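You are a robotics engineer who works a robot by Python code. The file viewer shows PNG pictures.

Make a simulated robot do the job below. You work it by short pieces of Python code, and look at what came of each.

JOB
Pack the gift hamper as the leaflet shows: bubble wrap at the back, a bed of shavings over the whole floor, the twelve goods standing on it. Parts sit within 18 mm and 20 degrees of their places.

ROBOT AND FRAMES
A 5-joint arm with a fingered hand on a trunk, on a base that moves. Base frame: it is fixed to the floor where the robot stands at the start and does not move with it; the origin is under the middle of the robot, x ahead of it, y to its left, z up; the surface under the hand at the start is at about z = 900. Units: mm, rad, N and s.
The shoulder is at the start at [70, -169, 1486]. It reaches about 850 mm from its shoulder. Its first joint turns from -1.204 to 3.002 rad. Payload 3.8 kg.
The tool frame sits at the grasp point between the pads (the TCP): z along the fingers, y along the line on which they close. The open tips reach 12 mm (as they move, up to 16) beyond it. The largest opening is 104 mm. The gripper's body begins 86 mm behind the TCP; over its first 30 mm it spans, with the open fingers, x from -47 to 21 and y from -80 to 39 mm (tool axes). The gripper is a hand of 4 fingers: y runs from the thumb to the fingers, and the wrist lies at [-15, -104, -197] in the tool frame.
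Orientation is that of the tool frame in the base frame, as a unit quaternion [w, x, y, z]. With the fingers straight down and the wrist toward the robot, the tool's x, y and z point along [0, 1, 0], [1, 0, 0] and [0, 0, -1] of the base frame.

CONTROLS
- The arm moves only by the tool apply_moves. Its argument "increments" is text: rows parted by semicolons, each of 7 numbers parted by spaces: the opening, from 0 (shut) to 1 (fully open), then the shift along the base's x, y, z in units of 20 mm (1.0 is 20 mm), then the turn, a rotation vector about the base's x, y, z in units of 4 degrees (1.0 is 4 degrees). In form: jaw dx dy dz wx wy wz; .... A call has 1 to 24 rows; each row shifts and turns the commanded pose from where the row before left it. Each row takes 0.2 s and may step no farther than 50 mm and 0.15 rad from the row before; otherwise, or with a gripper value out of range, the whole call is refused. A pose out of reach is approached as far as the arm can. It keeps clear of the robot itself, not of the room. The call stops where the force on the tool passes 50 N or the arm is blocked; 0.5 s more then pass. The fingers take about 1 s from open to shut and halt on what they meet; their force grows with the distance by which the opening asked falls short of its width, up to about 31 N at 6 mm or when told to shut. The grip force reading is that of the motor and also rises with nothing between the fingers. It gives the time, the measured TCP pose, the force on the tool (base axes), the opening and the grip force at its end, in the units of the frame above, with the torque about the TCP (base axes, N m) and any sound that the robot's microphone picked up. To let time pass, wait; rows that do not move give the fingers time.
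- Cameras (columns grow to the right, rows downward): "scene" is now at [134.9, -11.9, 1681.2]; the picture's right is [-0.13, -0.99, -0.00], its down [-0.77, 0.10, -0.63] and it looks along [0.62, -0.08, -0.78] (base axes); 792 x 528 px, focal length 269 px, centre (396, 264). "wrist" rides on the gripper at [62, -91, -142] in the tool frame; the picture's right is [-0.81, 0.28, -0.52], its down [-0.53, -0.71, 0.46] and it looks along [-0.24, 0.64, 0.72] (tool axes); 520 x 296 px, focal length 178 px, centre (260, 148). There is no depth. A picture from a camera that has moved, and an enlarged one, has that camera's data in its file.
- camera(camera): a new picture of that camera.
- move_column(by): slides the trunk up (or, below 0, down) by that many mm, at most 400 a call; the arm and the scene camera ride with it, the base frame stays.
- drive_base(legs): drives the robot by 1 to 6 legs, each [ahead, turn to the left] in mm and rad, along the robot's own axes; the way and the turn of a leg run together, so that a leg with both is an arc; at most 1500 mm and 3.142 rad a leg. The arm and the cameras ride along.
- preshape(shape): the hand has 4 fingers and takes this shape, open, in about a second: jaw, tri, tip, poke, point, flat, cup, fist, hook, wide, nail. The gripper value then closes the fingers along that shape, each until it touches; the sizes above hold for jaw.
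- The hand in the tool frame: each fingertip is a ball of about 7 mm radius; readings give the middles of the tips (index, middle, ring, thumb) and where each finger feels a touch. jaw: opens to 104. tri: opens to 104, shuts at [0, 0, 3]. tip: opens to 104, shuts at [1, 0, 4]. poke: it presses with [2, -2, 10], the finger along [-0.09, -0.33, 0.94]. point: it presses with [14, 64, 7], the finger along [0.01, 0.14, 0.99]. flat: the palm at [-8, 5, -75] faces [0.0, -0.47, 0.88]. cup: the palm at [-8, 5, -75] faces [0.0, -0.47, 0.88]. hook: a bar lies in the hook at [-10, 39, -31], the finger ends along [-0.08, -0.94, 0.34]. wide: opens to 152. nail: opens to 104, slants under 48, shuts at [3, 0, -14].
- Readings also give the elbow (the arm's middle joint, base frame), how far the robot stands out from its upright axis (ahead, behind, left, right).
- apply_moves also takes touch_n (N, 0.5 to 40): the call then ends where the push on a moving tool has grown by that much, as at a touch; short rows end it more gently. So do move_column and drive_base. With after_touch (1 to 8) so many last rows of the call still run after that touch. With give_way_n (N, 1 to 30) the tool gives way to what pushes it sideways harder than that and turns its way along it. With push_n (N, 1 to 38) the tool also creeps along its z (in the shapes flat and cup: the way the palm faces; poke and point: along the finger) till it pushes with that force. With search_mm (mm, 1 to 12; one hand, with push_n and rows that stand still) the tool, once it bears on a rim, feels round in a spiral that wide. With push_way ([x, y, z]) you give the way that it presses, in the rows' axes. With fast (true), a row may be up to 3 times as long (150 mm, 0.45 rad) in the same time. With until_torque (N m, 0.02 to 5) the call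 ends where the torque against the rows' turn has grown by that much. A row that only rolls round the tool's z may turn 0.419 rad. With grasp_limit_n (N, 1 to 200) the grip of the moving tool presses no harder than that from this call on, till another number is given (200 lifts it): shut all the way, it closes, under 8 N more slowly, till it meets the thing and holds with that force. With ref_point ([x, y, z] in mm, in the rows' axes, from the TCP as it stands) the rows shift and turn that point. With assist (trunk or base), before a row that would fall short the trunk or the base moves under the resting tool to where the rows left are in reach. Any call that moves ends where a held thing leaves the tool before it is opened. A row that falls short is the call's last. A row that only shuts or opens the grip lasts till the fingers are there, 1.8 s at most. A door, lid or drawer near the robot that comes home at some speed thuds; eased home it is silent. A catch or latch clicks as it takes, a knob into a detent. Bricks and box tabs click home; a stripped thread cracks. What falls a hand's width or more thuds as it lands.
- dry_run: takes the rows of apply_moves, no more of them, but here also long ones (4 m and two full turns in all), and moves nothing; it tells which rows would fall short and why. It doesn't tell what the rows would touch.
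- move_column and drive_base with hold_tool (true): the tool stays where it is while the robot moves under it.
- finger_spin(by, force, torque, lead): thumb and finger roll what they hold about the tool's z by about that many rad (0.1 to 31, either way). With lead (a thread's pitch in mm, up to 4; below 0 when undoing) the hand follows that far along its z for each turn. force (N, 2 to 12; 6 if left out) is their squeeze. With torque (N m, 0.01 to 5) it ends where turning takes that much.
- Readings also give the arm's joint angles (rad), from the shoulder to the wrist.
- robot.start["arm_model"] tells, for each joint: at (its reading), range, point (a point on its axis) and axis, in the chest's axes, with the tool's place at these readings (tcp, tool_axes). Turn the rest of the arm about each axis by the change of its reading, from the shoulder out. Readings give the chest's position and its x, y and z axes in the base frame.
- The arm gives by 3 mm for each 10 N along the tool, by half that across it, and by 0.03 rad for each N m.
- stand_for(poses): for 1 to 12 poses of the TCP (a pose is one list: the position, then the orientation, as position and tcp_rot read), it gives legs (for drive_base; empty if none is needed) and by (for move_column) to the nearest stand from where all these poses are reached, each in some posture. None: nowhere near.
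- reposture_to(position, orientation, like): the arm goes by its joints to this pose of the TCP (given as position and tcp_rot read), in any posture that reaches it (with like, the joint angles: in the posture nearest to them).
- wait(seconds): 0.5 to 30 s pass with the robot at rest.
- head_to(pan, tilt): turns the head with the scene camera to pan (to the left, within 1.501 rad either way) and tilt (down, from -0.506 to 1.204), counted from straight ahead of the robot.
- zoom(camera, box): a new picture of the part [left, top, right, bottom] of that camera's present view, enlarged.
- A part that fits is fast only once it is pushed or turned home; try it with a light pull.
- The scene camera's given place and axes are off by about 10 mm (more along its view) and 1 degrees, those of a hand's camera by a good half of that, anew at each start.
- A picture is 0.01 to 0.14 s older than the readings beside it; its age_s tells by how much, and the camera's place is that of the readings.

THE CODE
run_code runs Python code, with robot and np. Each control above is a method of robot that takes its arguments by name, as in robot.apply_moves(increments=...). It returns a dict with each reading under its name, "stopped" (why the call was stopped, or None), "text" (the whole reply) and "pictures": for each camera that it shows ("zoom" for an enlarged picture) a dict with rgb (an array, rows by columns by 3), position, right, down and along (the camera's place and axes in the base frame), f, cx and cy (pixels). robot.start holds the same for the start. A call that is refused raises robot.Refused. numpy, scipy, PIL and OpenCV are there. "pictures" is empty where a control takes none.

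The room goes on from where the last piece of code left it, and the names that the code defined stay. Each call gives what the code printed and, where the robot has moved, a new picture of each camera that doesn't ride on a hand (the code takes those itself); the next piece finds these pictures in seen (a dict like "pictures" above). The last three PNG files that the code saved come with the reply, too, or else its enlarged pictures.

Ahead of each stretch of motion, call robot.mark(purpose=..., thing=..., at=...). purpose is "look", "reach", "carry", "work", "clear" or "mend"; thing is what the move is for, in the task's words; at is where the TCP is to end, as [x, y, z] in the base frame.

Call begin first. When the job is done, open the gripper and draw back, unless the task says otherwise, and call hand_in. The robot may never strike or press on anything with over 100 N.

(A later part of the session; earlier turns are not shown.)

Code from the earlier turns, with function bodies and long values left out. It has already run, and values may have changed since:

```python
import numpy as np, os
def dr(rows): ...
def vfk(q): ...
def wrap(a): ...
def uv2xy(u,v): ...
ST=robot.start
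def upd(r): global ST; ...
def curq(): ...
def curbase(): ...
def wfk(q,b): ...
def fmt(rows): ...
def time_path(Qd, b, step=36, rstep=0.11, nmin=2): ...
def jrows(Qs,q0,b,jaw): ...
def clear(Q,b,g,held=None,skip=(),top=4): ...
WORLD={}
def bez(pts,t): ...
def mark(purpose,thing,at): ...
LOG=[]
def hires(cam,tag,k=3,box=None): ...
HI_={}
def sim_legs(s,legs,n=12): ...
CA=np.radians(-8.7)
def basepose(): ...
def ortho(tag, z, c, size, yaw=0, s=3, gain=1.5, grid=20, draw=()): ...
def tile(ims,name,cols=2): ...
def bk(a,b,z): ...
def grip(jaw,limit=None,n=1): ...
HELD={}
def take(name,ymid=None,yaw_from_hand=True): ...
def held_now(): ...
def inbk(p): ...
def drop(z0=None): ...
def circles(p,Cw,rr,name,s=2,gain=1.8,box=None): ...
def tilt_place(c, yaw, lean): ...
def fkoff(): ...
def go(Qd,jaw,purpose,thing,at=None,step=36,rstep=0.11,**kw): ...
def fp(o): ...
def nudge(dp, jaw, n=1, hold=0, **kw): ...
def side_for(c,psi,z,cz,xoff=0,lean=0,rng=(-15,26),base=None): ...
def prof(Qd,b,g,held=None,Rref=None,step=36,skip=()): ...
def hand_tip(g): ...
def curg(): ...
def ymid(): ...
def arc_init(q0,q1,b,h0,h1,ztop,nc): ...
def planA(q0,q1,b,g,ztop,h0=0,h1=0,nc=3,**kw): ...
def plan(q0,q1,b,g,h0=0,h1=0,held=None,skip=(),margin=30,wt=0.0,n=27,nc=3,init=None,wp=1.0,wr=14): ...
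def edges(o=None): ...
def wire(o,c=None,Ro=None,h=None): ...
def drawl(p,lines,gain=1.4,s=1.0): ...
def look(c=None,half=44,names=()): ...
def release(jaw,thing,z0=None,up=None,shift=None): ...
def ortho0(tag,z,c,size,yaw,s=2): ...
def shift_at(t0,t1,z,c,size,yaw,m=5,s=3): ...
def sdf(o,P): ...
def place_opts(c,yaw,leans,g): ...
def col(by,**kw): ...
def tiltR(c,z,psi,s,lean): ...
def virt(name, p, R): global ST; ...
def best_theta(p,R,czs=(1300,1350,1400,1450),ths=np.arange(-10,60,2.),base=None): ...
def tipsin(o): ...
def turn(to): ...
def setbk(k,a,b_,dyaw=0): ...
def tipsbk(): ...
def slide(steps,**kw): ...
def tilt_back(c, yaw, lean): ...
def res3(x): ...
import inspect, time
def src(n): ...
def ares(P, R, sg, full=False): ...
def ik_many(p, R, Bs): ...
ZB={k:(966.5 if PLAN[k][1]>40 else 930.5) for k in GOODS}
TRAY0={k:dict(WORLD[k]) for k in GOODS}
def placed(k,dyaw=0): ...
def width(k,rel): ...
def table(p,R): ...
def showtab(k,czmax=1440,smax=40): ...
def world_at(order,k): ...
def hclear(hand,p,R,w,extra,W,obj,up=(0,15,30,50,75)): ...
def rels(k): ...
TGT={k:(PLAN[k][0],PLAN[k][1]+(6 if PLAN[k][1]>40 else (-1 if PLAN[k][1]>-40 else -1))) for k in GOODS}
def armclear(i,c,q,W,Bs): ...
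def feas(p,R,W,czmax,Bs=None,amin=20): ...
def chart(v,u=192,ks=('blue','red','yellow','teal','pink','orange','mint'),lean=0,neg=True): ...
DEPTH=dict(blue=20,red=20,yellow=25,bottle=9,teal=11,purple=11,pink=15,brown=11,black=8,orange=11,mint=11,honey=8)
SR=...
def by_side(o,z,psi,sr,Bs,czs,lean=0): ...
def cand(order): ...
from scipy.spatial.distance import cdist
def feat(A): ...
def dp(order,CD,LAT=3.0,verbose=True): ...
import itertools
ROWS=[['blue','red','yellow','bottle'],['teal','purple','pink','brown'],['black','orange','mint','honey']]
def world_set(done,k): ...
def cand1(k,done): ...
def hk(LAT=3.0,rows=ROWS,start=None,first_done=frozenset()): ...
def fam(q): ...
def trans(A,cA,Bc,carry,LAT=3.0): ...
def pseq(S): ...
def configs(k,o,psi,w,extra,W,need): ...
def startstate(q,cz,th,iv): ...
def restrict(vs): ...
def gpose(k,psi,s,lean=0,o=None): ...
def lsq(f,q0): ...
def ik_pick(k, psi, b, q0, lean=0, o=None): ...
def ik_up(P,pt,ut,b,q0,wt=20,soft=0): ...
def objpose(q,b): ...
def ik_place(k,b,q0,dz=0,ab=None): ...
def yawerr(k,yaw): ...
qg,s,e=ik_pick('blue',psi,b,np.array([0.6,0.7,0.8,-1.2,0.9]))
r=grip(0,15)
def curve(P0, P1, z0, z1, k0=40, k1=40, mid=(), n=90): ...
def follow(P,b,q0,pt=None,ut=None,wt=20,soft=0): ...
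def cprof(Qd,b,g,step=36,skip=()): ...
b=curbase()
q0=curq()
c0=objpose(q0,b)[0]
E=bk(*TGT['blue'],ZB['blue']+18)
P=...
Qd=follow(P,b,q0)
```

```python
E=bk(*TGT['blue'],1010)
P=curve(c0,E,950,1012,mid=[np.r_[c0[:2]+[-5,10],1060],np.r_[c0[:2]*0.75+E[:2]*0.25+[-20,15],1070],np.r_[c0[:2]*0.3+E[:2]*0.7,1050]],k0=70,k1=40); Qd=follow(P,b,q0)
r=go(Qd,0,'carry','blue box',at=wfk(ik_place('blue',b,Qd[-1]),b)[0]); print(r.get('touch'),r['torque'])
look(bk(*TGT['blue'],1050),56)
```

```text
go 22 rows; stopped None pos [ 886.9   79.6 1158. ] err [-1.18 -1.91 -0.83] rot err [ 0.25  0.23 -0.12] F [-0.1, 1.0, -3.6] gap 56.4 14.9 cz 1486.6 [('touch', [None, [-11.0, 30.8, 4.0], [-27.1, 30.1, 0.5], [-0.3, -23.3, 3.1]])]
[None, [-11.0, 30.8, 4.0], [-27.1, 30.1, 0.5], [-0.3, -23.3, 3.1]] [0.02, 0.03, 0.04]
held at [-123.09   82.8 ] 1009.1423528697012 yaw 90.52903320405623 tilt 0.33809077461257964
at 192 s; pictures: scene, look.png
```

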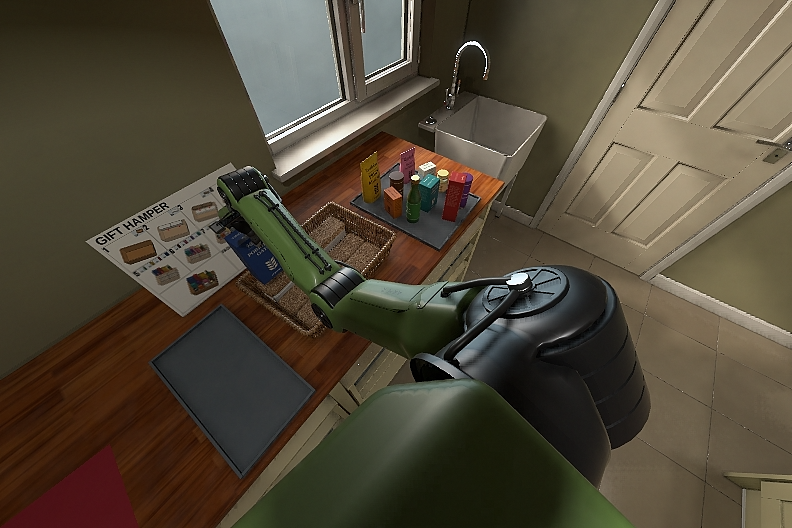

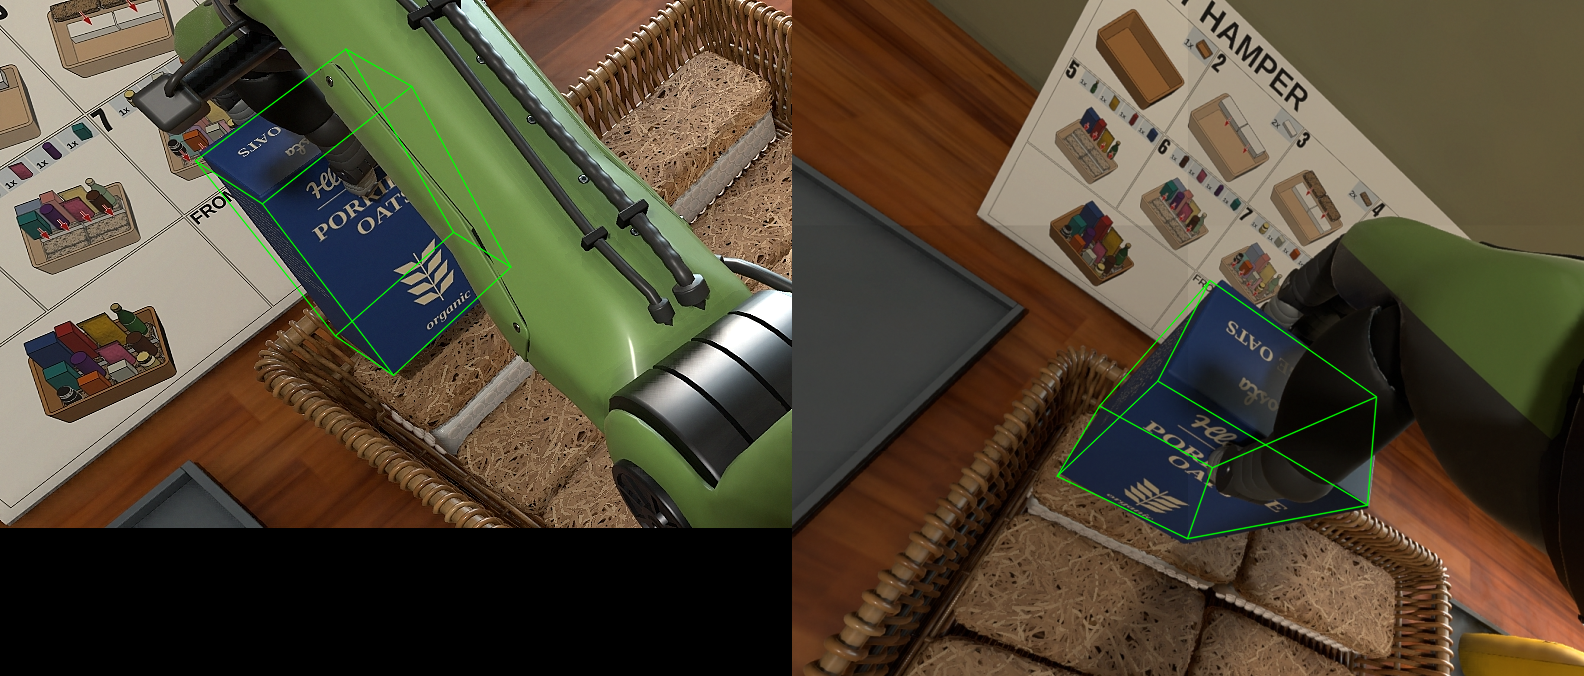

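```python
def lower(k,thing,below=1.5,ab=None,touch=4,jaw=0):
    b=curbase(); q=curq(); c=objpose(q,b)[0]; off=held_now()[0]-c; T_=bk(*(TGT[k] if ab is None else ab),ZB[k]-below)-off; H=c[2]-T_[2]
    hs=[0,1.5,3.5,6.5,11]
    while hs[-1]<H: hs.append(hs[-1]+10)
    hs=[h for h in hs if h<H-2][::-1]; Qs=[q]
    for h in hs:
        f=np.clip((H-h)/max(H-8,3),0,1); Qs.append(ik_up(np.r_[c[:2]+(T_[:2]-c[:2])*f,T_[2]+h],HELD['ct'],HELD['Ro'][:,2],b,Qs[-1]))
    r=upd(robot.apply_moves(increments=fmt(jrows(np.array(Qs[1:]),q,b,jaw)),touch_n=touch))
    c,yaw,t=held_now(); print('lower',r['stopped'],'F',r['force'],r['torque'],'at',inbk(c),round(c[2],1),'yaw err %.1f tilt %.1f'%(yawerr(k,yaw),t),r.get('touch'),[(x,r[x]) for x in r if 'sound' in x]); return r
r=lower('blue','blue box')
look(bk(*TGT['blue'],1020),56,names=['A1','A2'])
```

```text
lower stopped in row 8: the force on the tool changed by as much as was asked; the commanded pose now lies on the row's line, as far along as the tool got F [-0.1, 1.4, -1.2] [-0.02, -0.06, -0.04] at [-125.3    84.11] 970.1 yaw err 0.9 tilt 0.5 [None, [-10.5, 30.9, 4.3], [-27.6, 30.2, -0.9], [0.4, -24.1, 3.0]] []
held at [-125.3    84.11] 970.1228223546923 yaw 90.8613080810771 tilt 0.47362896377692204
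at 195 s; pictures: scene, look.png
```

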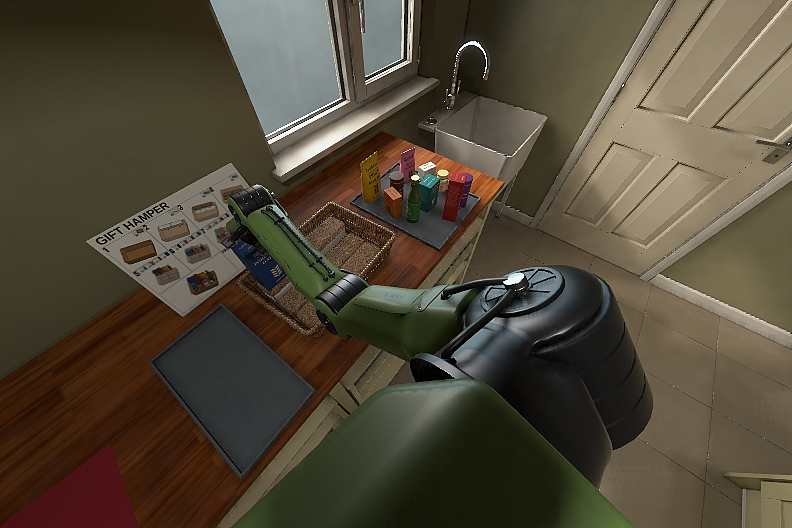

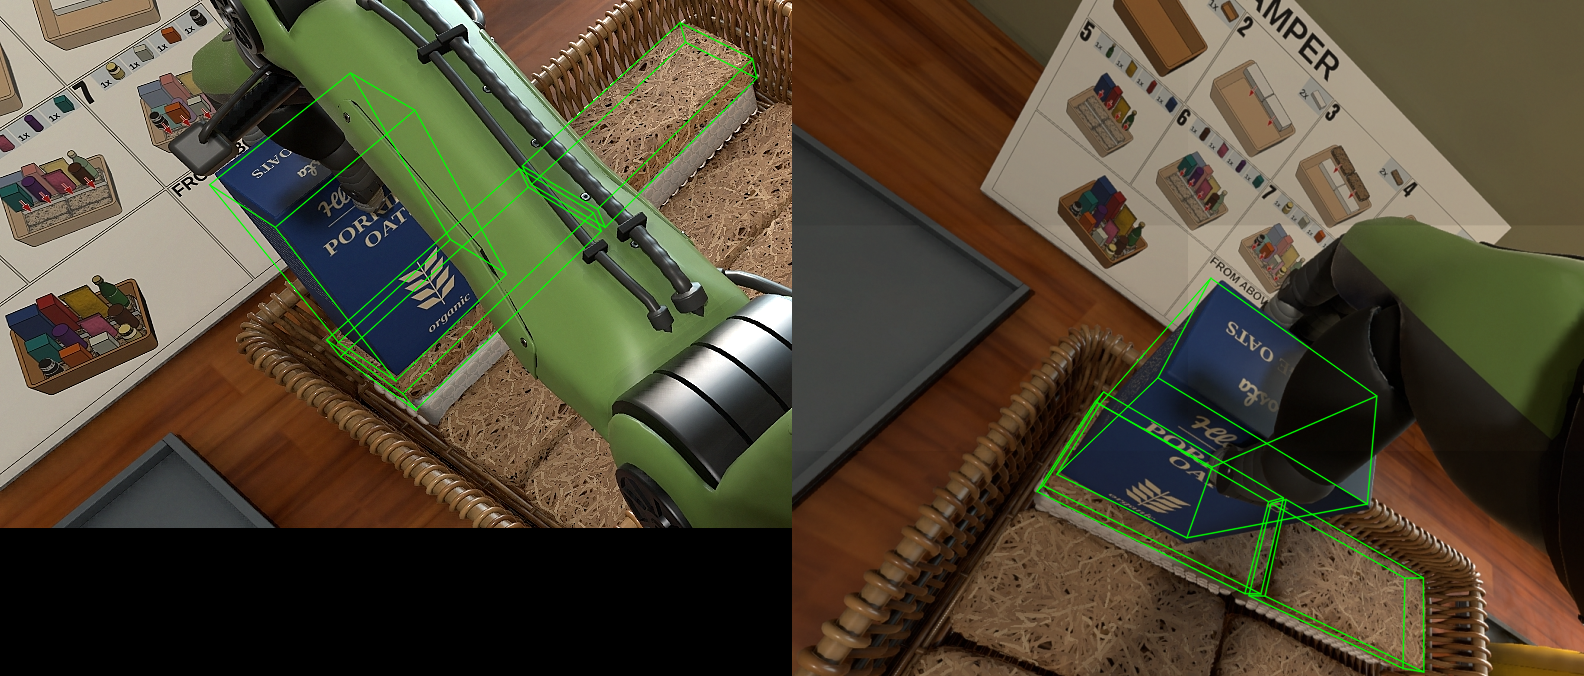

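```python
print(list(HI_.keys()),len(LOG))
hires('scene','s1',2)
ims=[]
tags=[t for t in HI_ if HI_[t].get('cam','scene')=='scene' and HI_[t]['rgb'].shape[1]>=1584 and abs(HI_[t]['rgb'].shape[1]/HI_[t]['f']-792/269)<0.1]
print(tags,[ (np.round(HI_[t]['position']),np.round(HI_[t]['along'],2)) for t in tags])
for t in tags[:2]+['s1']:
    im=ortho(t,0,uv2xy(0,0),(2400,3000),CA,0.26,2.2,200); ims.append(im)
tile(ims,'floor.png',2)
```

```text
['HS1', 'HW1', 'HS2', 'HS3', 'HW3', 'zw', 'HS4', 'HW4', 'w', 's', 't', 's0'] 2
['HS1', 'HS2', 'HS3', 'HS4', 's0', 's1'] [(array([ 134.,  -12., 1681.]), array([ 0.62, -0.08, -0.78])), (array([ 111.,  -54., 1676.]), array([ 0.44, -0.38, -0.81])), (array([ 101.,   71., 1676.]), array([ 0.55,  0.2 , -0.81])), (array([ 372.,  376., 1676.]), array([ 0.57, -0.11, -0.81])), (array([ 373.,  350., 1675.]), array([ 0.54, -0.22, -0.81])), (array([ 338.,  279., 1676.]), array([ 0.29, -0.5 , -0.81]))]
at 195 s; pictures: floor.png
```

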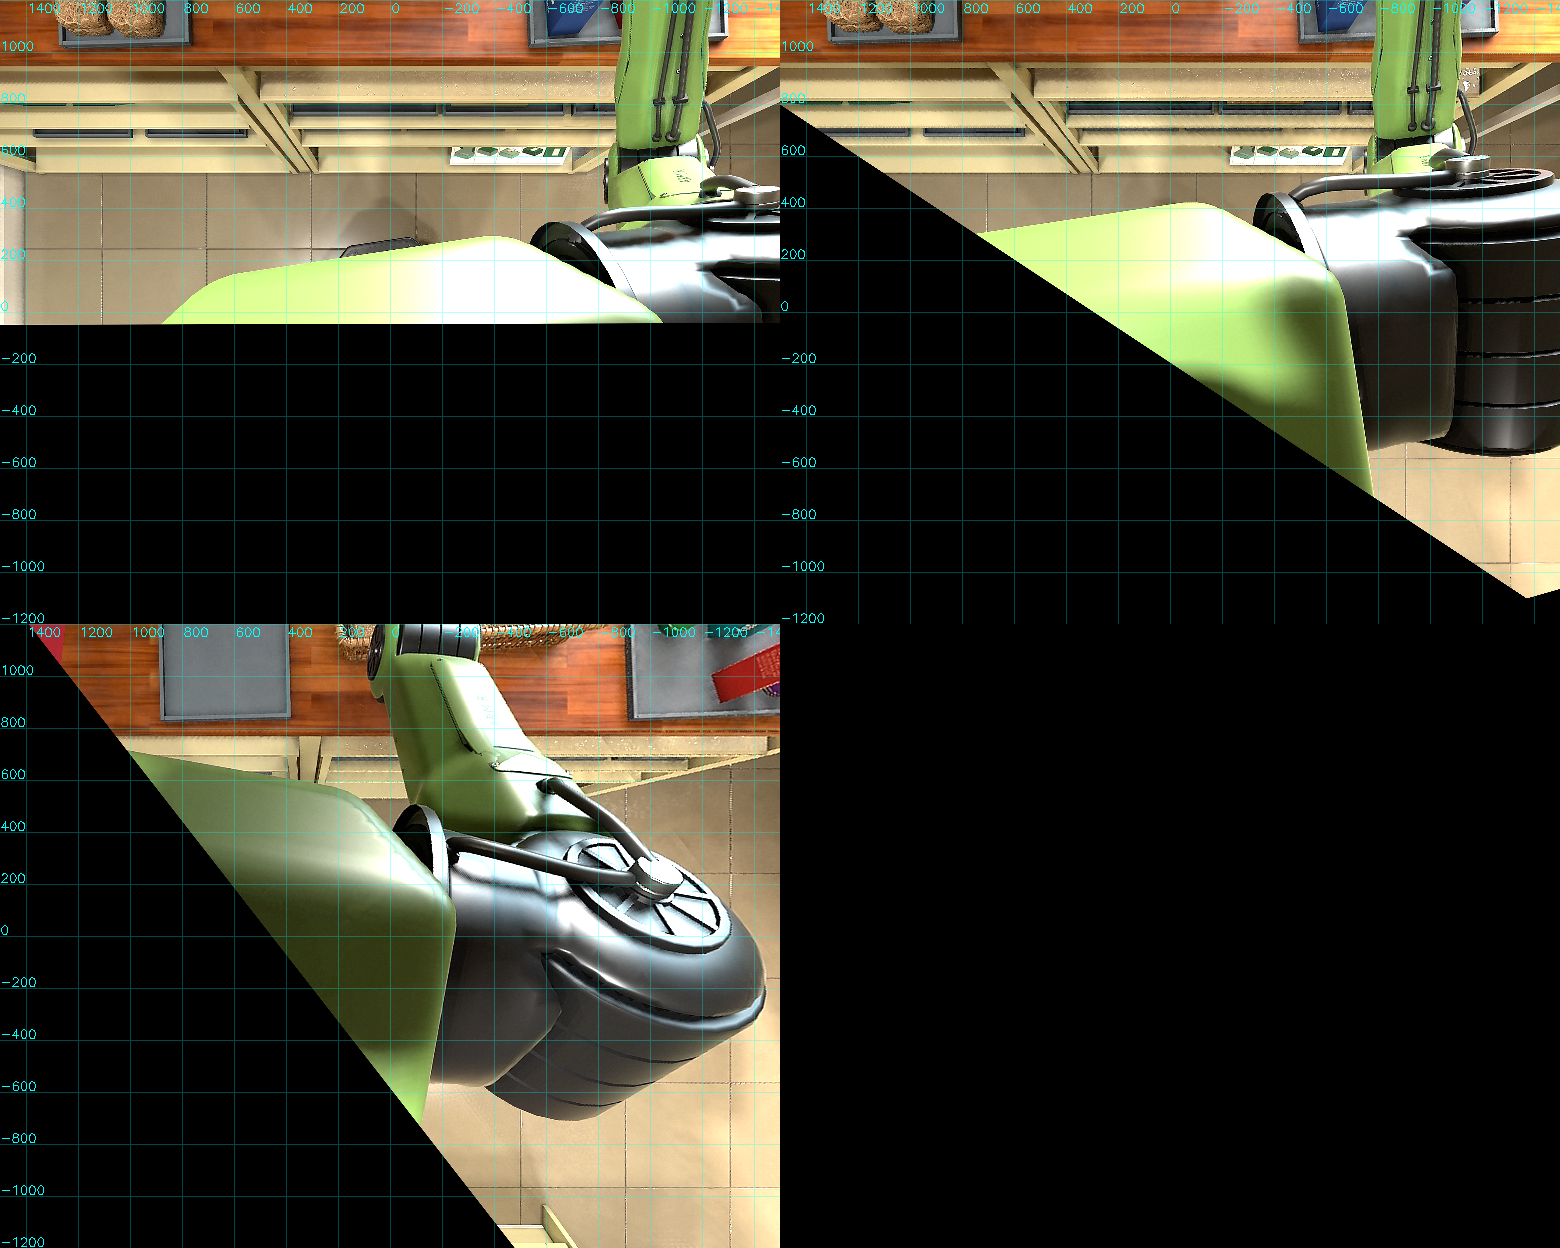

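```python
ZB.update({k:969.5 for k in ROWS[0]}); DEPTH.update(red=14,yellow=20)
SR.update(red=(-25,42),yellow=(-22,35),teal=(-24,18),pink=(-24,25),mint=(-24,18),orange=(-24,18))
VS2=np.array([-150,-120,-90,-60,-30,0,30.]); TH2=np.radians(np.arange(-45,81,2.5)); CZ2=np.r_[np.arange(1260,1470,25.),1485]; nT=len(TH2)
BS2=np.array([[*uv2xy(192,v),t] for v in VS2 for t in TH2])
def rels(k):
    o=TRAY0[k]; ob_=placed(k); out=[]
    for j in range(4):
        if o['t']=='p' and j%2: continue
        pp=wrap(o['yaw']+j*np.pi/2)
        for i in range(4):
            if (i-j)%2: continue
            pl=wrap(ob_['yaw']+i*np.pi/2)
            if -2.2<pp<2.1 and -0.5<pl<2.1: out.append((pp,pl,width(k,j*np.pi/2)))
    return out
t0=time.time(); CC={}
for ri,row in enumerate(ROWS):
    base_=[n for r_ in ROWS[:ri] for n in r_]
    for m in range(4):
        for sub in itertools.combinations(row,m):
            if ri==0 and 'blue' not in sub: continue
            for k in row:
                if k not in sub: CC[k,frozenset(sub)]=cand1(k,base_+list(sub))
CCs=CC; print(time.time()-t0)
```

```text
65.56586599349976
at 195 s; pictures: none, as the robot has not moved
```

```python
RES={}
for v in VS2:
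    st=startstate([0.8,-0.1,1.1,-1.2,-0.2],1484,np.radians(-20),0 if v!=VS2[0] else 1)
    CC={key:([(a,b_) for a,b_ in L if len(a) and len(b_)],ex) for key,(L,ex) in restrict([v]).items()}
    try: RES[v]=hk(0.0,start=st,first_done=frozenset(['blue'])); print(v,round(RES[v][-1][3],1))
    except Exception as e: print(v,repr(e))
CC=CCs
for v in sorted(RES,key=lambda v:RES[v][-1][3])[:3]: pseq(RES[v])
```

```text
-150.0 41.4
-120.0 42.5
-90.0 43.5
-60.0 44.5
-30.0 44.8
0.0 45.4
30.0 45.5
red     v-150 th-25.0 cz1485 psi  10 s-25 q[-0.  -0.1  2.1 -1.3 -0.8] f-0.1 p0.2 -> v-150 th 67.5 cz1485 psi  -4 s-24 q[ 0.4  0.8  1.4 -1.8  0.8] f-1.0 p0.3 5.2
yellow  v-150 th 20.0 cz1485 psi  -7 s-21 q[ 0.4  0.6  1.3 -1.2  0.2] f-0.5 p0.1 -> v-150 th 55.0 cz1485 psi  -4 s-20 q[ 0.4  0.7  1.5 -1.7  0.7] f-0.9 p0.2 8.8
bottle  v-150 th 10.0 cz1485 psi -30 s -1 q[-0.   0.5  2.1 -1.7  0.8] f-0.5 p0.0 -> v-150 th 10.0 cz1485 psi  15 s -2 q[ 0.7 -0.   1.3 -1.4 -0.1] f-0.7 p0.0 11.6
teal    v-150 th 10.0 cz1485 psi  -7 s-22 q[-0.2  0.7  1.9 -1.2  0.5] f-0.2 p0.2 -> v-150 th 80.0 cz1485 psi  -4 s-23 q[ 0.2  0.8  1.3 -1.7  1.1] f-1.0 p0.8 15.5
purple  v-150 th  0.0 cz1485 psi -60 s -7 q[-0.2  0.7  2.  -1.6  1.2] f-0.5 p0.0 -> v-150 th 42.5 cz1485 psi  30 s -8 q[ 0.4  0.2  1.6 -1.3  0.2] f-0.4 p0.1 20.0
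pink    v-150 th  7.5 cz1485 psi -19 s-21 q[ 0.5  0.6  1.1 -1.   0.2] f-0.5 p0.1 -> v-150 th 60.0 cz1485 psi  -4 s-20 q[ 0.   0.7  1.7 -1.7  1. ] f-0.8 p0.2 24.2
brown   v-150 th 12.5 cz1460 psi -45 s  1 q[ 0.2  0.5  1.5 -1.4  1. ] f-0.5 p0.0 -> v-150 th 12.5 cz1485 psi  15 s  0 q[ 0.4 -0.   1.5 -1.2 -0. ] f-0.4 p0.0 26.7
honey   v-150 th 12.5 cz1485 psi -75 s-18 q[ 0.1  0.7  1.3 -1.6  1.3] f-0.9 p0.1 -> v-150 th 12.5 cz1485 psi  45 s-19 q[ 0.1 -0.1  1.7 -1.1 -0.7] f-0.2 p0.2 28.7
black   v-150 th 12.5 cz1485 psi -30 s-15 q[ 0.1  0.6  1.5 -1.2  0.7] f-0.4 p0.1 -> v-150 th 42.5 cz1485 psi  60 s-14 q[ 0.3  0.   1.4 -1.1 -0.4] f-0.3 p0.1 31.5
mint    v-150 th 42.5 cz1410 psi  64 s -6 q[-1.   1.2  0.5  1.2  0.9] f1.5 p1.0 -> v-150 th 42.5 cz1310 psi  86 s -6 q[-0.7  2.2  2.   0.   1.5] f1.1 p0.3 36.1
orange  v-150 th 42.5 cz1485 psi -27 s 11 q[-1.   1.4  1.7 -0.7  2.5] f0.3 p1.2 -> v-150 th 62.5 cz1385 psi  86 s 11 q[-0.9  1.9  1.7  0.3  1.7] f1.2 p0.8 41.4

red     v-120 th-37.5 cz1460 psi  10 s-22 q[ 0.1 -0.3  2.  -1.5 -1. ] f-0.3 p0.5 -> v-120 th 62.5 cz1485 psi  -4 s-22 q[ 0.4  0.8  1.5 -1.8  0.8] f-1.0 p0.3 5.7
yellow  v-120 th 17.5 cz1485 psi  -7 s-22 q[ 0.5  0.5  1.2 -1.2  0.2] f-0.5 p0.2 -> v-120 th 52.5 cz1485 psi  -4 s-21 q[ 0.3  0.7  1.6 -1.7  0.7] f-0.9 p0.2 9.4
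bottle  v-120 th  5.0 cz1485 psi -30 s -2 q[ 0.   0.4  2.1 -1.6  0.7] f-0.4 p0.0 -> v-120 th  5.0 cz1485 psi  15 s -2 q[ 0.8 -0.1  1.3 -1.4 -0.2] f-0.7 p0.0 12.1
teal    v-120 th  5.0 cz1485 psi  -7 s-23 q[-0.1  0.6  1.9 -1.2  0.3] f-0.2 p0.2 -> v-120 th 77.5 cz1485 psi  -4 s-23 q[ 0.2  0.7  1.4 -1.7  1.1] f-1.0 p0.8 16.0
purple  v-120 th -5.0 cz1485 psi -60 s -6 q[-0.2  0.6  2.  -1.6  1.1] f-0.5 p0.0 -> v-120 th 37.5 cz1485 psi  30 s -7 q[ 0.4  0.2  1.6 -1.3  0.1] f-0.4 p0.1 20.4
pink    v-120 th  5.0 cz1485 psi -19 s-22 q[ 0.5  0.5  1.  -1.   0.1] f-0.4 p0.2 -> v-120 th 57.5 cz1485 psi  -4 s-21 q[-0.   0.7  1.8 -1.7  1. ] f-0.7 p0.2 24.8
brown   v-120 th  7.5 cz1435 psi -45 s  1 q[ 0.3  0.5  1.5 -1.4  0.9] f-0.6 p0.0 -> v-120 th  7.5 cz1435 psi  15 s  0 q[ 0.4 -0.1  1.6 -1.4 -0.1] f-0.5 p0.0 27.3
honey   v-120 th  7.5 cz1435 psi -75 s-17 q[ 0.2  0.7  1.4 -1.7  1.2] f-0.9 p0.1 -> v-120 th  7.5 cz1385 psi  45 s-19 q[ 0.2 -0.2  2.  -1.5 -0.8] f-0.4 p0.3 29.6
black   v-120 th  7.5 cz1385 psi -45 s-14 q[ 0.2  0.6  1.6 -1.6  0.8] f-0.7 p0.1 -> v-120 th 37.5 cz1385 psi  60 s-14 q[ 0.4 -0.1  1.7 -1.4 -0.5] f-0.5 p0.1 32.5
mint    v-120 th 37.5 cz1385 psi  64 s -8 q[-1.   1.3  0.5  1.2  0.9] f1.5 p0.9 -> v-120 th 37.5 cz1285 psi  86 s -6 q[-0.7  2.2  2.   0.1  1.5] f1.2 p0.3 37.0
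orange  v-120 th 37.5 cz1485 psi -27 s 14 q[-0.9  1.3  1.7 -0.6  2.3] f0.3 p0.9 -> v-120 th 52.5 cz1310 psi  86 s 13 q[-0.8  2.1  1.7  0.4  1.8] f1.4 p0.9 42.5

red     v-90 th-40.0 cz1385 psi  10 s-23 q[ 0.3 -0.3  2.1 -1.7 -1. ] f-0.5 p0.5 -> v-90 th 60.0 cz1485 psi  -4 s-23 q[ 0.3  0.8  1.5 -1.8  0.7] f-0.9 p0.3 6.1
bottle  v-90 th  2.5 cz1485 psi -30 s -5 q[ 0.1  0.4  2.  -1.6  0.6] f-0.5 p0.0 -> v-90 th  2.5 cz1485 psi  15 s -3 q[ 0.8 -0.1  1.3 -1.4 -0.2] f-0.7 p0.0 9.0
yellow  v-90 th  2.5 cz1485 psi  -7 s-14 q[ 0.7  0.3  1.  -1.1 -0. ] f-0.5 p0.1 -> v-90 th 42.5 cz1485 psi  -4 s-13 q[ 0.4  0.6  1.6 -1.7  0.6] f-0.8 p0.1 11.8
teal    v-90 th -2.5 cz1485 psi  -7 s-24 q[-0.   0.5  1.8 -1.2  0.1] f-0.2 p0.2 -> v-90 th 75.0 cz1485 psi  -4 s-24 q[ 0.1  0.7  1.5 -1.8  1.1] f-0.9 p0.9 16.8
purple  v-90 th -7.5 cz1485 psi -60 s -9 q[-0.1  0.6  1.9 -1.5  1. ] f-0.5 p0.1 -> v-90 th 32.5 cz1485 psi  30 s -7 q[ 0.4  0.1  1.6 -1.3 -0. ] f-0.4 p0.1 21.0
pink    v-90 th  2.5 cz1485 psi -19 s-22 q[ 0.6  0.5  0.9 -0.9  0.1] f-0.4 p0.2 -> v-90 th 55.0 cz1485 psi  -4 s-22 q[-0.   0.7  1.8 -1.7  1. ] f-0.7 p0.2 25.5
brown   v-90 th  5.0 cz1410 psi -45 s -1 q[ 0.4  0.5  1.5 -1.5  0.8] f-0.6 p0.0 -> v-90 th  5.0 cz1485 psi  15 s -3 q[ 0.4 -0.1  1.5 -1.2 -0.2] f-0.4 p0.0 28.3
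honey   v-90 th  5.0 cz1485 psi -75 s-11 q[ 0.2  0.7  1.3 -1.4  1.2] f-0.7 p0.1 -> v-90 th  5.0 cz1485 psi  30 s-11 q[ 0.1 -0.1  1.7 -1.2 -0.5] f-0.2 p0.7 30.6
black   v-90 th  5.0 cz1485 psi -30 s-15 q[ 0.2  0.6  1.3 -1.1  0.5] f-0.4 p0.1 -> v-90 th 32.5 cz1485 psi  60 s-15 q[ 0.3 -0.1  1.5 -1.1 -0.6] f-0.3 p0.1 33.4
mint    v-90 th 32.5 cz1410 psi  64 s-19 q[-0.9  1.3  0.6  1.1  0.7] f1.4 p0.7 -> v-90 th 32.5 cz1260 psi  86 s-20 q[-0.6  2.3  2.2 -0.2  1.4] f1.1 p0.4 38.0
orange  v-90 th 32.5 cz1460 psi -27 s 12 q[-1.   1.5  1.7 -0.6  2.5] f0.4 p1.0 -> v-90 th 62.5 cz1435 psi  86 s 12 q[-1.   1.7  1.6  0.3  1.5] f1.2 p1.2 43.5
at 195 s; pictures: none, as the robot has not moved
```

```python
def relxy(A):
    p=vfk(A[:,3:8])[0]; return np.hypot(p[:,0],p[:,1]),np.arctan2(p[:,1],p[:,0])
SW=[5.0]
def trans(A,cA,Bc,carry,LAT=3.0):
    va,ta,qa,za=feat(A); vb,tb,qb,zb=feat(Bc); best=np.full(len(Bc),1e9); arg=np.zeros(len(Bc),int); fa=fam(A[:,3:8])>0; fb=fam(Bc[:,3:8])>0
    ra,aa=relxy(A); rb,ab=relxy(Bc)
    for v in np.unique(vb):
        mb=np.where(vb==v)[0]; ma=np.where((va==v)&(cA<1e8))[0] if carry else np.where(cA<cA.min()+6)[0]
        if not len(ma): continue
        dt=tb[mb][None]-ta[ma][:,None]; r0=ra[ma][:,None];r1=rb[mb][None]; da=ab[mb][None]-aa[ma][:,None]
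        ch=lambda a: np.sqrt(np.maximum(r0**2+r1**2-2*r0*r1*np.cos(a),0))
        det=r0*np.abs(dt)+ch(da)-ch(da+dt)
        ct=(np.abs(dt)>0.01)*(0.8+np.abs(dt)*0.4)+det/130
        M=cA[ma][:,None]+cdist(qa[ma],qb[mb])*(0.7 if carry else 0.5)+np.abs(za[ma][:,None]-zb[mb][None])*0.002
        if carry: M=M+ct+1e9*(np.abs(A[ma,2][:,None]-Bc[mb,2][None])>0.025)+SW[0]*(fa[ma][:,None]!=fb[mb][None])
        else: dv=np.abs(VS2[va[ma]]-VS2[v])[:,None]; M=M+np.where(dv>0,LAT+dv*0.004,ct)
        arg[mb]=ma[M.argmin(0)]; best[mb]=M.min(0)
    return best+Bc[:,9],arg
RES={}
for v in VS2:
    st=startstate([0.8,-0.1,1.1,-1.2,-0.2],1484,np.radians(-20),0 if v!=VS2[0] else 1)
    CC={key:([(a,b_) for a,b_ in L if len(a) and len(b_)],ex) for key,(L,ex) in restrict([v]).items()}
    try: RES[v]=hk(0.0,start=st,first_done=frozenset(['blue'])); print(v,round(RES[v][-1][3],1))
    except Exception as e: print(v,repr(e))
CC=CCs
for v in sorted(RES,key=lambda v:RES[v][-1][3])[:4]: pseq(RES[v])
```

```text
-150.0 47.8
-120.0 46.9
-90.0 49.1
-60.0 44.0
-30.0 43.0
0.0 44.3
30.0 46.6
bottle  v-30 th  2.5 cz1460 psi -60 s  2 q[ 0.1  0.6  2.  -1.8  1.1] f-0.7 p0.2 -> v-30 th  2.5 cz1460 psi   0 s  1 q[ 0.7  0.   1.4 -1.5  0. ] f-0.7 p0.0 2.1
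red     v-30 th  2.5 cz1460 psi  10 s 40 q[-0.9  1.5  1.3  0.9  1.9] f1.6 p0.9 -> v-30 th 47.5 cz1460 psi  -4 s 39 q[-0.7  1.7  1.7 -0.3  2.8] f0.6 p1.0 7.2
yellow  v-30 th 37.5 cz1435 psi  -7 s 28 q[-0.8  1.4  0.7  0.7  2.3] f1.1 p0.7 -> v-30 th 37.5 cz1460 psi  -4 s 27 q[-0.9  2.   1.7 -0.3  2.8] f0.7 p1.0 11.5
teal    v-30 th  0.0 cz1285 psi  83 s -4 q[-0.9  2.1  1.2  1.2  0.9] f1.8 p0.4 -> v-30 th 47.5 cz1285 psi  86 s -5 q[-0.7  2.3  1.7  0.3  1.7] f1.2 p0.3 16.4
pink    v-30 th 20.0 cz1285 psi -19 s 23 q[-0.9  1.7  0.6  0.8  2.5] f1.2 p0.6 -> v-30 th 32.5 cz1385 psi  -4 s 24 q[-0.9  2.1  2.  -0.6  2.9] f0.6 p0.9 22.0
purple  v-30 th-10.0 cz1460 psi -75 s-10 q[ 0.1  0.7  1.8 -1.7  1.1] f-0.7 p0.1 -> v-30 th  7.5 cz1460 psi  45 s-10 q[ 0.5 -0.3  1.4 -1.3 -0.7] f-0.5 p0.4 27.2
brown   v-30 th  7.5 cz1435 psi -45 s-10 q[ 0.4  0.6  1.3 -1.4  0.7] f-0.6 p0.1 -> v-30 th  7.5 cz1485 psi  15 s-10 q[ 0.3  0.1  1.6 -1.2 -0.2] f-0.4 p0.1 28.5
honey   v-30 th  7.5 cz1485 psi -75 s-20 q[ 0.3  0.7  1.  -1.3  1.1] f-0.8 p0.1 -> v-30 th  7.5 cz1485 psi  30 s-20 q[ 0.   0.   1.8 -1.1 -0.5] f-0.1 p0.4 30.4
black   v-30 th  7.5 cz1460 psi -45 s-18 q[ 0.2  0.7  1.2 -1.2  0.7] f-0.6 p0.1 -> v-30 th 27.5 cz1460 psi  60 s-18 q[ 0.2 -0.1  1.7 -1.2 -0.7] f-0.3 p0.2 33.5
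mint    v-30 th 27.5 cz1310 psi  64 s-19 q[-0.9  1.4  0.4  1.3  0.8] f1.5 p1.0 -> v-30 th 27.5 cz1285 psi  86 s-19 q[-0.7  2.2  2.2 -0.1  1.2] f1.1 p0.4 37.8
orange  v-30 th 27.5 cz1460 psi -27 s 14 q[-0.9  1.4  1.6 -0.4  2.3] f0.5 p0.9 -> v-30 th 45.0 cz1335 psi  86 s 14 q[-0.8  2.1  1.8  0.4  1.7] f1.4 p1.0 43.0

bottle  v-60 th-15.0 cz1485 psi -30 s  4 q[ 0.2  0.1  1.9 -1.5  0.3] f-0.4 p0.0 -> v-60 th  0.0 cz1485 psi   0 s  5 q[ 0.7 -0.1  1.3 -1.4  0.1] f-0.7 p0.0 2.3
red     v-60 th  0.0 cz1460 psi  10 s 38 q[-0.9  1.6  1.5  0.7  1.9] f1.5 p0.9 -> v-60 th 50.0 cz1460 psi  -4 s 37 q[-0.8  1.8  1.7 -0.4  2.9] f0.6 p1.2 7.8
yellow  v-60 th 40.0 cz1460 psi  -7 s 29 q[-0.7  1.4  0.8  0.6  2.3] f1.1 p0.8 -> v-60 th 40.0 cz1460 psi  -4 s 28 q[-0.9  2.   1.7 -0.3  2.9] f0.6 p1.2 12.2
teal    v-60 th  7.5 cz1360 psi  83 s -2 q[-1.   2.   1.2  1.   0.8] f1.7 p0.6 -> v-60 th 55.0 cz1335 psi  86 s -1 q[-0.8  2.1  1.6  0.3  1.7] f1.2 p0.3 17.1
pink    v-60 th 25.0 cz1360 psi -19 s 22 q[-0.9  1.6  0.7  0.7  2.4] f1.0 p0.4 -> v-60 th 42.5 cz1435 psi  -4 s 21 q[-1.   1.9  2.  -0.7  2.8] f0.4 p1.1 22.7
purple  v-60 th-10.0 cz1485 psi -60 s-10 q[-0.   0.6  1.8 -1.5  0.9] f-0.5 p0.1 -> v-60 th 12.5 cz1485 psi  45 s-10 q[ 0.5 -0.2  1.4 -1.2 -0.6] f-0.5 p0.3 27.8
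brown   v-60 th 12.5 cz1485 psi -45 s -9 q[ 0.3  0.6  1.3 -1.3  0.9] f-0.6 p0.1 -> v-60 th 12.5 cz1485 psi  15 s-10 q[ 0.3  0.1  1.6 -1.3 -0.1] f-0.4 p0.1 29.0
black   v-60 th 12.5 cz1460 psi -60 s-16 q[ 0.2  0.7  1.2 -1.4  1. ] f-0.7 p0.1 -> v-60 th 27.5 cz1460 psi  60 s-15 q[ 0.3 -0.2  1.6 -1.2 -0.7] f-0.3 p0.2 31.9
honey   v-60 th 27.5 cz1435 psi  45 s -8 q[-0.9  1.3  0.7  1.   0.9] f1.3 p0.7 -> v-60 th 27.5 cz1335 psi 105 s -7 q[-0.8  2.1  1.8  0.5  1. ] f1.5 p0.3 35.1
mint    v-60 th 27.5 cz1360 psi  64 s-18 q[-0.9  1.4  0.6  1.2  0.7] f1.5 p0.7 -> v-60 th 35.0 cz1335 psi  86 s-19 q[-0.8  2.   2.2 -0.3  1.1] f1.0 p0.4 39.2
orange  v-60 th 35.0 cz1485 psi -27 s 10 q[-1.   1.4  1.6 -0.5  2.4] f0.4 p1.1 -> v-60 th 45.0 cz1310 psi  86 s  8 q[-0.8  2.1  1.9  0.3  1.7] f1.4 p0.6 44.0

bottle  v0 th  0.0 cz1460 psi -60 s -1 q[ 0.2  0.6  2.  -1.8  1. ] f-0.7 p0.2 -> v0 th  0.0 cz1460 psi   0 s -1 q[ 0.7  0.   1.4 -1.5 -0. ] f-0.7 p0.0 2.2
red     v0 th  0.0 cz1435 psi  10 s 39 q[-0.9  1.6  1.2  1.   1.9] f1.7 p0.8 -> v0 th 42.5 cz1435 psi  -4 s 41 q[-0.7  1.8  1.8 -0.3  2.8] f0.7 p0.9 7.0
yellow  v0 th 32.5 cz1385 psi  -7 s 29 q[-0.8  1.5  0.7  0.8  2.4] f1.2 p0.5 -> v0 th 32.5 cz1435 psi  -4 s 28 q[-0.8  2.   1.7 -0.2  2.8] f0.7 p0.9 11.0
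teal    v0 th 32.5 cz1460 psi  83 s-14 q[-1.1  1.3  0.7  1.2  0.4] f1.6 p1.2 -> v0 th 45.0 cz1310 psi  86 s-15 q[-0.7  2.2  1.9  0.   1.6] f1.1 p0.4 15.8
pink    v0 th 17.5 cz1260 psi -19 s 16 q[-0.9  1.8  0.5  0.8  2.5] f1.1 p0.9 -> v0 th 35.0 cz1435 psi  -4 s 17 q[-1.   2.1  2.  -0.7  2.8] f0.5 p1.1 22.4
purple  v0 th-15.0 cz1485 psi -75 s -5 q[ 0.1  0.6  1.6 -1.5  1. ] f-0.6 p0.0 -> v0 th 12.5 cz1485 psi  30 s -5 q[ 0.4 -0.1  1.5 -1.3 -0.3] f-0.4 p0.1 27.4
brown   v0 th 12.5 cz1485 psi -45 s-16 q[ 0.3  0.7  1.1 -1.2  0.8] f-0.6 p0.1 -> v0 th 12.5 cz1485 psi  15 s-16 q[ 0.2  0.2  1.7 -1.2 -0.1] f-0.3 p0.1 28.6
black   v0 th 12.5 cz1485 psi -60 s-19 q[ 0.3  0.7  1.  -1.2  1. ] f-0.7 p0.1 -> v0 th 20.0 cz1485 psi  60 s-18 q[ 0.2 -0.2  1.6 -1.1 -0.8] f-0.2 p0.4 31.5
honey   v0 th 20.0 cz1435 psi  30 s-15 q[-0.9  1.3  0.8  0.7  1. ] f1.1 p0.6 -> v0 th 20.0 cz1310 psi 120 s-17 q[-0.8  2.2  1.8  0.7  0.6] f1.7 p0.4 34.8
mint    v0 th 20.0 cz1385 psi -26 s 14 q[-0.9  1.5  0.8  0.4  2.3] f0.9 p0.5 -> v0 th 32.5 cz1385 psi  -4 s 14 q[-1.1  2.2  2.3 -0.9  2.8] f0.3 p1.1 39.6
orange  v0 th 32.5 cz1485 psi -27 s  6 q[-1.   1.4  1.5 -0.4  2.4] f0.4 p1.1 -> v0 th 40.0 cz1335 psi  86 s  6 q[-0.8  2.1  1.9  0.3  1.5] f1.3 p0.4 44.3

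bottle  v30 th  0.0 cz1485 psi -60 s -5 q[ 0.1  0.6  1.8 -1.7  1. ] f-0.7 p0.1 -> v30 th  0.0 cz1485 psi   0 s -4 q[ 0.7  0.1  1.4 -1.4 -0. ] f-0.7 p0.0 2.1
red     v30 th  0.0 cz1410 psi  10 s 41 q[-0.9  1.6  1.1  1.1  1.9] f1.7 p0.6 -> v30 th 37.5 cz1410 psi  -4 s 40 q[-0.7  1.9  1.8 -0.2  2.8] f0.8 p0.9 6.9
yellow  v30 th 27.5 cz1335 psi  -7 s 27 q[-0.8  1.7  0.7  0.8  2.4] f1.2 p0.5 -> v30 th 27.5 cz1410 psi  -4 s 27 q[-0.8  2.1  1.7 -0.2  2.8] f0.8 p0.8 10.9
teal    v30 th  5.0 cz1285 psi  83 s -1 q[-1.   2.   0.8  1.4  0.8] f1.9 p0.6 -> v30 th 42.5 cz1285 psi  86 s -1 q[-0.7  2.2  1.7  0.4  1.7] f1.3 p0.3 15.9
pink    v30 th 12.5 cz1260 psi -19 s  4 q[-1.1  2.   0.6  0.7  2.5] f1.0 p1.0 -> v30 th 12.5 cz1485 psi  -4 s  3 q[ 0.3  0.1  1.7 -1.4  0.3] f-0.4 p0.0 26.2
purple  v30 th-22.5 cz1485 psi -60 s -8 q[ 0.2  0.5  1.5 -1.3  0.6] f-0.5 p0.1 -> v30 th 12.5 cz1485 psi  30 s -9 q[ 0.4 -0.1  1.6 -1.3 -0.4] f-0.4 p0.1 29.9
brown   v30 th 12.5 cz1485 psi -45 s-18 q[ 0.3  0.7  1.1 -1.2  0.7] f-0.6 p0.1 -> v30 th 12.5 cz1485 psi  15 s-20 q[ 0.2  0.3  1.7 -1.2 -0.1] f-0.3 p0.1 31.2
black   v30 th 12.5 cz1485 psi -60 s-20 q[ 0.3  0.8  0.8 -1.2  0.9] f-0.7 p0.1 -> v30 th 12.5 cz1485 psi  60 s-19 q[ 0.2 -0.3  1.6 -1.1 -1. ] f-0.2 p0.6 33.4
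honey   v30 th 12.5 cz1360 psi  30 s-12 q[-0.9  1.5  0.8  0.8  1.2] f1.2 p0.4 -> v30 th 12.5 cz1260 psi  90 s-12 q[-0.7  2.2  1.9  0.4  1.1] f1.5 p0.3 36.7
mint    v30 th 12.5 cz1310 psi -26 s 17 q[-0.9  1.6  0.8  0.6  2.4] f1.0 p0.5 -> v30 th 27.5 cz1360 psi  -4 s 17 q[-0.9  2.1  2.3 -0.8  2.7] f0.5 p0.7 41.2
orange  v30 th 15.0 cz1410 psi -27 s  9 q[-1.1  1.9  1.6 -0.4  2.6] f0.5 p0.9 -> v30 th 37.5 cz1335 psi  86 s  9 q[-0.8  2.1  1.8  0.4  1.5] f1.4 p0.6 46.6
at 195 s; pictures: none, as the robot has not moved
```

```python
from scipy.optimize import minimize
s0=basepose(); goal=np.r_[uv2xy(192,-5),np.radians(0)]; P0=np.array(ST['position'][:2]); P2=np.array([531.6,-507.7])
def tcp_path(S,r,az): return S[:,:2]+r*np.c_[np.cos(S[:,2]+az),np.sin(S[:,2]+az)]
def ev(x,nl):
    legs=[(x[2*i]*100,x[2*i+1]) for i in range(nl)]; S=sim_legs(s0,legs,8); T_=tcp_path(S,x[-2]*100,x[-1])
    L=np.linalg.norm(np.diff(np.r_[[P0],T_,[P2]],axis=0),axis=1).sum(); u=S[:,:2]@[np.cos(CA),np.sin(CA)]
    return legs,S,T_,L,u
def costd(x,nl,umin):
    legs,S,T_,L,u=ev(x,nl)
    return (L+0.7*sum(np.hypot(l[0],1) for l in legs)+150*sum(np.hypot(l[1],.01) for l in legs)+0.5*np.sum((S[-1,:2]-goal[:2])**2)+3e4*(S[-1,2]-goal[2])**2+0.3*np.sum(np.maximum(0,u-194)**2)+0.1*np.sum(np.maximum(0,umin-u)**2))/100
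rng=np.random.default_rng(0)
for nl,umin in ((2,-150),(3,-20),(3,-120),(4,-20)):
    best=None
    for it in range(14):
        x0=np.r_[np.ravel([(rng.uniform(-4,4),rng.uniform(-1.2,1.2)) for _ in range(nl)]),5.5,-0.2]
        s=minimize(costd,x0,args=(nl,umin),method='L-BFGS-B',bounds=[(-9,9),(-2,2)]*nl+[(4.5,7.2),(-0.7,0.1)])
        if best is None or s.fun<best.fun: best=s
    legs,S,T_,L,u=ev(best.x,nl); print(nl,umin,round(best.fun,1),'L',round(L),[(round(d),round(np.degrees(a))) for d,a in legs],best.x[-2:],'u',u.min().round(),u.max().round(),S[-1]-goal)
```

```text
2 -150 164.8 L 2694 [(-500, -115), (900, 100)] [4.5 0.1] u -61.0 241.0 [52.73 22.3  -0.58]
3 -20 31.3 L 2369 [(-1, -78), (404, -3), (-1, 99)] [ 4.5  -0.61] u 191.0 195.0 [ 1.53  0.51 -0.02]
3 -120 31.3 L 2369 [(-1, -78), (404, -3), (-1, 99)] [ 4.5  -0.61] u 191.0 195.0 [ 1.53  0.51 -0.02]
4 -20 29.9 L 2109 [(0, 72), (-475, 20), (0, -52), (152, -21)] [ 4.5 -0.7] u 48.0 191.0 [-1.53  1.61 -0.  ]
at 195 s; pictures: none, as the robot has not moved
```

```python
def leave(k,thing,jaw,q1,h0=35,h1=0,ztop=None,margin=40,jaw1=None,dry=False,purpose='clear',what=None,**kw):
    # open where it stands, then go on to q1 in one move
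    if HELD: drop(ZB[k] if abs(held_now()[0][2]-ZB[k])>6 else None)
    b=curbase(); g=104*jaw; Qd=planA(curq(),q1,b,g,ztop or 0,h0=h0,h1=h1,margin=margin,**kw); return Qd
b=curbase(); th=b[3]
pT=np.r_[b[:2]+480*np.array([np.cos(th-0.52),np.sin(th-0.52)]),1185]
qT=ik_up(pT,np.zeros(3),np.array([0,0,-1.]),b,curq(),wt=3,soft=3); print(qT,wfk(qT,b)[:3])
Qd=leave('blue','blue box',0.78,qT,h0=32,ztop=1190); prof(Qd,b,81)
goal=np.r_[uv2xy(192,-5),0]; d=goal[:2]-b[:2]; hd=np.arctan2(d[1],d[0])
legs=[[0,float(wrap(hd-th))],[float(np.linalg.norm(d)),0],[0,float(wrap(goal[2]-hd))]]; print(legs)
print(min(clear(qT,np.array([s[0],s[1],b[2],s[2]]),81,top=1)[0] for s in sim_legs(basepose(),legs)))
```

```text
[ 0.13  0.24  2.45 -1.97 -0.  ] (array([ 568.85,    5.45, 1184.41]), array([[ 0.34,  0.94, -0.1 ],
       [ 0.91, -0.35, -0.22],
       [-0.24, -0.02, -0.97]]), array([ 305.22,   81.65, 1162.31]))
set blue [-125.3    84.11] 970.1228223546923 90.86130808107708 tilt 0.47362896377692204
[ 887.   82. 1142.] [12. -4. 17.] elb 1261 7.9 blue 7
[ 878.   78. 1173.] [12. -5. 17.] elb 1261 9.7 blue 10
[ 851.   68. 1188.] [11. -5. 15.] elb 1247 27.6 blue 10
[ 819.   58. 1194.] [11. -5. 13.] elb 1232 40.7 blue 10
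[ 786.   48. 1196.] [10. -5. 12.] elb 1217 45.7 blue 10
[ 753.   39. 1196.] [ 8. -4. 10.] elb 1204 56.9 blue 10
[ 720.   31. 1194.] [ 7. -3.  8.] elb 1192 78.7 blue 10
[ 686.   24. 1192.] [ 6. -3.  7.] elb 1182 106.5 blue 10
[ 652.   18. 1190.] [ 4. -2.  5.] elb 1173 137.6 blue 10
[ 618.   13. 1188.] [ 3. -1.  3.] elb 1167 170.2 blue 10
[ 584.    8. 1185.] [ 1. -0.  1.] elb 1163 172.8 basket 10
[ 569.    5. 1184.] [ 0. -0.  0.] elb 1162 172.7 basket 10
[[0, -1.3968363736516731], [403.01595744312317, 0], [0, 1.720895516338171]]
(86.5, 'red', 0, 21)
at 195 s; pictures: none, as the robot has not moved
```

```python
qT=np.array([0.15,0.2,2.25,-1.7,0.05]); print(wfk(qT,b)[0])
Qd=leave('blue','blue box',0.78,qT,h0=36,ztop=1190); print(clear(Qd[9:],b,81))
print(min(clear(qT,np.array([s[0],s[1],b[2],s[2]]),81,top=1)[0] for s in sim_legs(basepose(),legs)))
def opengo(Qd,jaw,thing,jaw1=None,purpose='clear',step=36):
    # first row opens where the hand stands, the rest follows the path
    b=curbase(); Qs=time_path(Qd,b,step); n=len(Qs); jw=[jaw]*n if jaw1 is None else list(np.interp(np.arange(n),[2,max(3,n-4)],[jaw,jaw1]))
    rows=[[jaw,0,0,0,0,0,0]]+jrows(Qs,curq(),b,jw); d=dr(rows[:24]); assert not d.get('would fall short'),d['text']
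    mark(purpose,thing,wfk(Qs[-1],b)[0])
    for i in range(0,len(rows),24):
        r=upd(robot.apply_moves(increments=fmt(rows[i:i+24])))
        if r['stopped']: break
    print('opengo',n,r['stopped'],r['position'],np.array(r['position'])-wfk(Qs[-1],b)[0],r['force'],[(k,r[k]) for k in r if k=='touch' or 'sound' in k]); return r
r=opengo(Qd,0.78,'blue box')
look(bk(*TGT['blue'],1020),56,names=['blue'])
```

```text
[ 629.28   -6.09 1156.44]
[(15.6, 'blue', 0, 10), (101.0, 'leaflet', 0, 15), (146.7, 'basket', 0, 10), (180.8, 'A2', 0, 10)]
(46.0, 'bottle', 0, 10)
opengo 11 None [630.3, -6.5, 1157.5] [ 1.02 -0.41  1.06] [-0.1, -0.7, 0.1] []
at 199 s; pictures: scene, look.png
```

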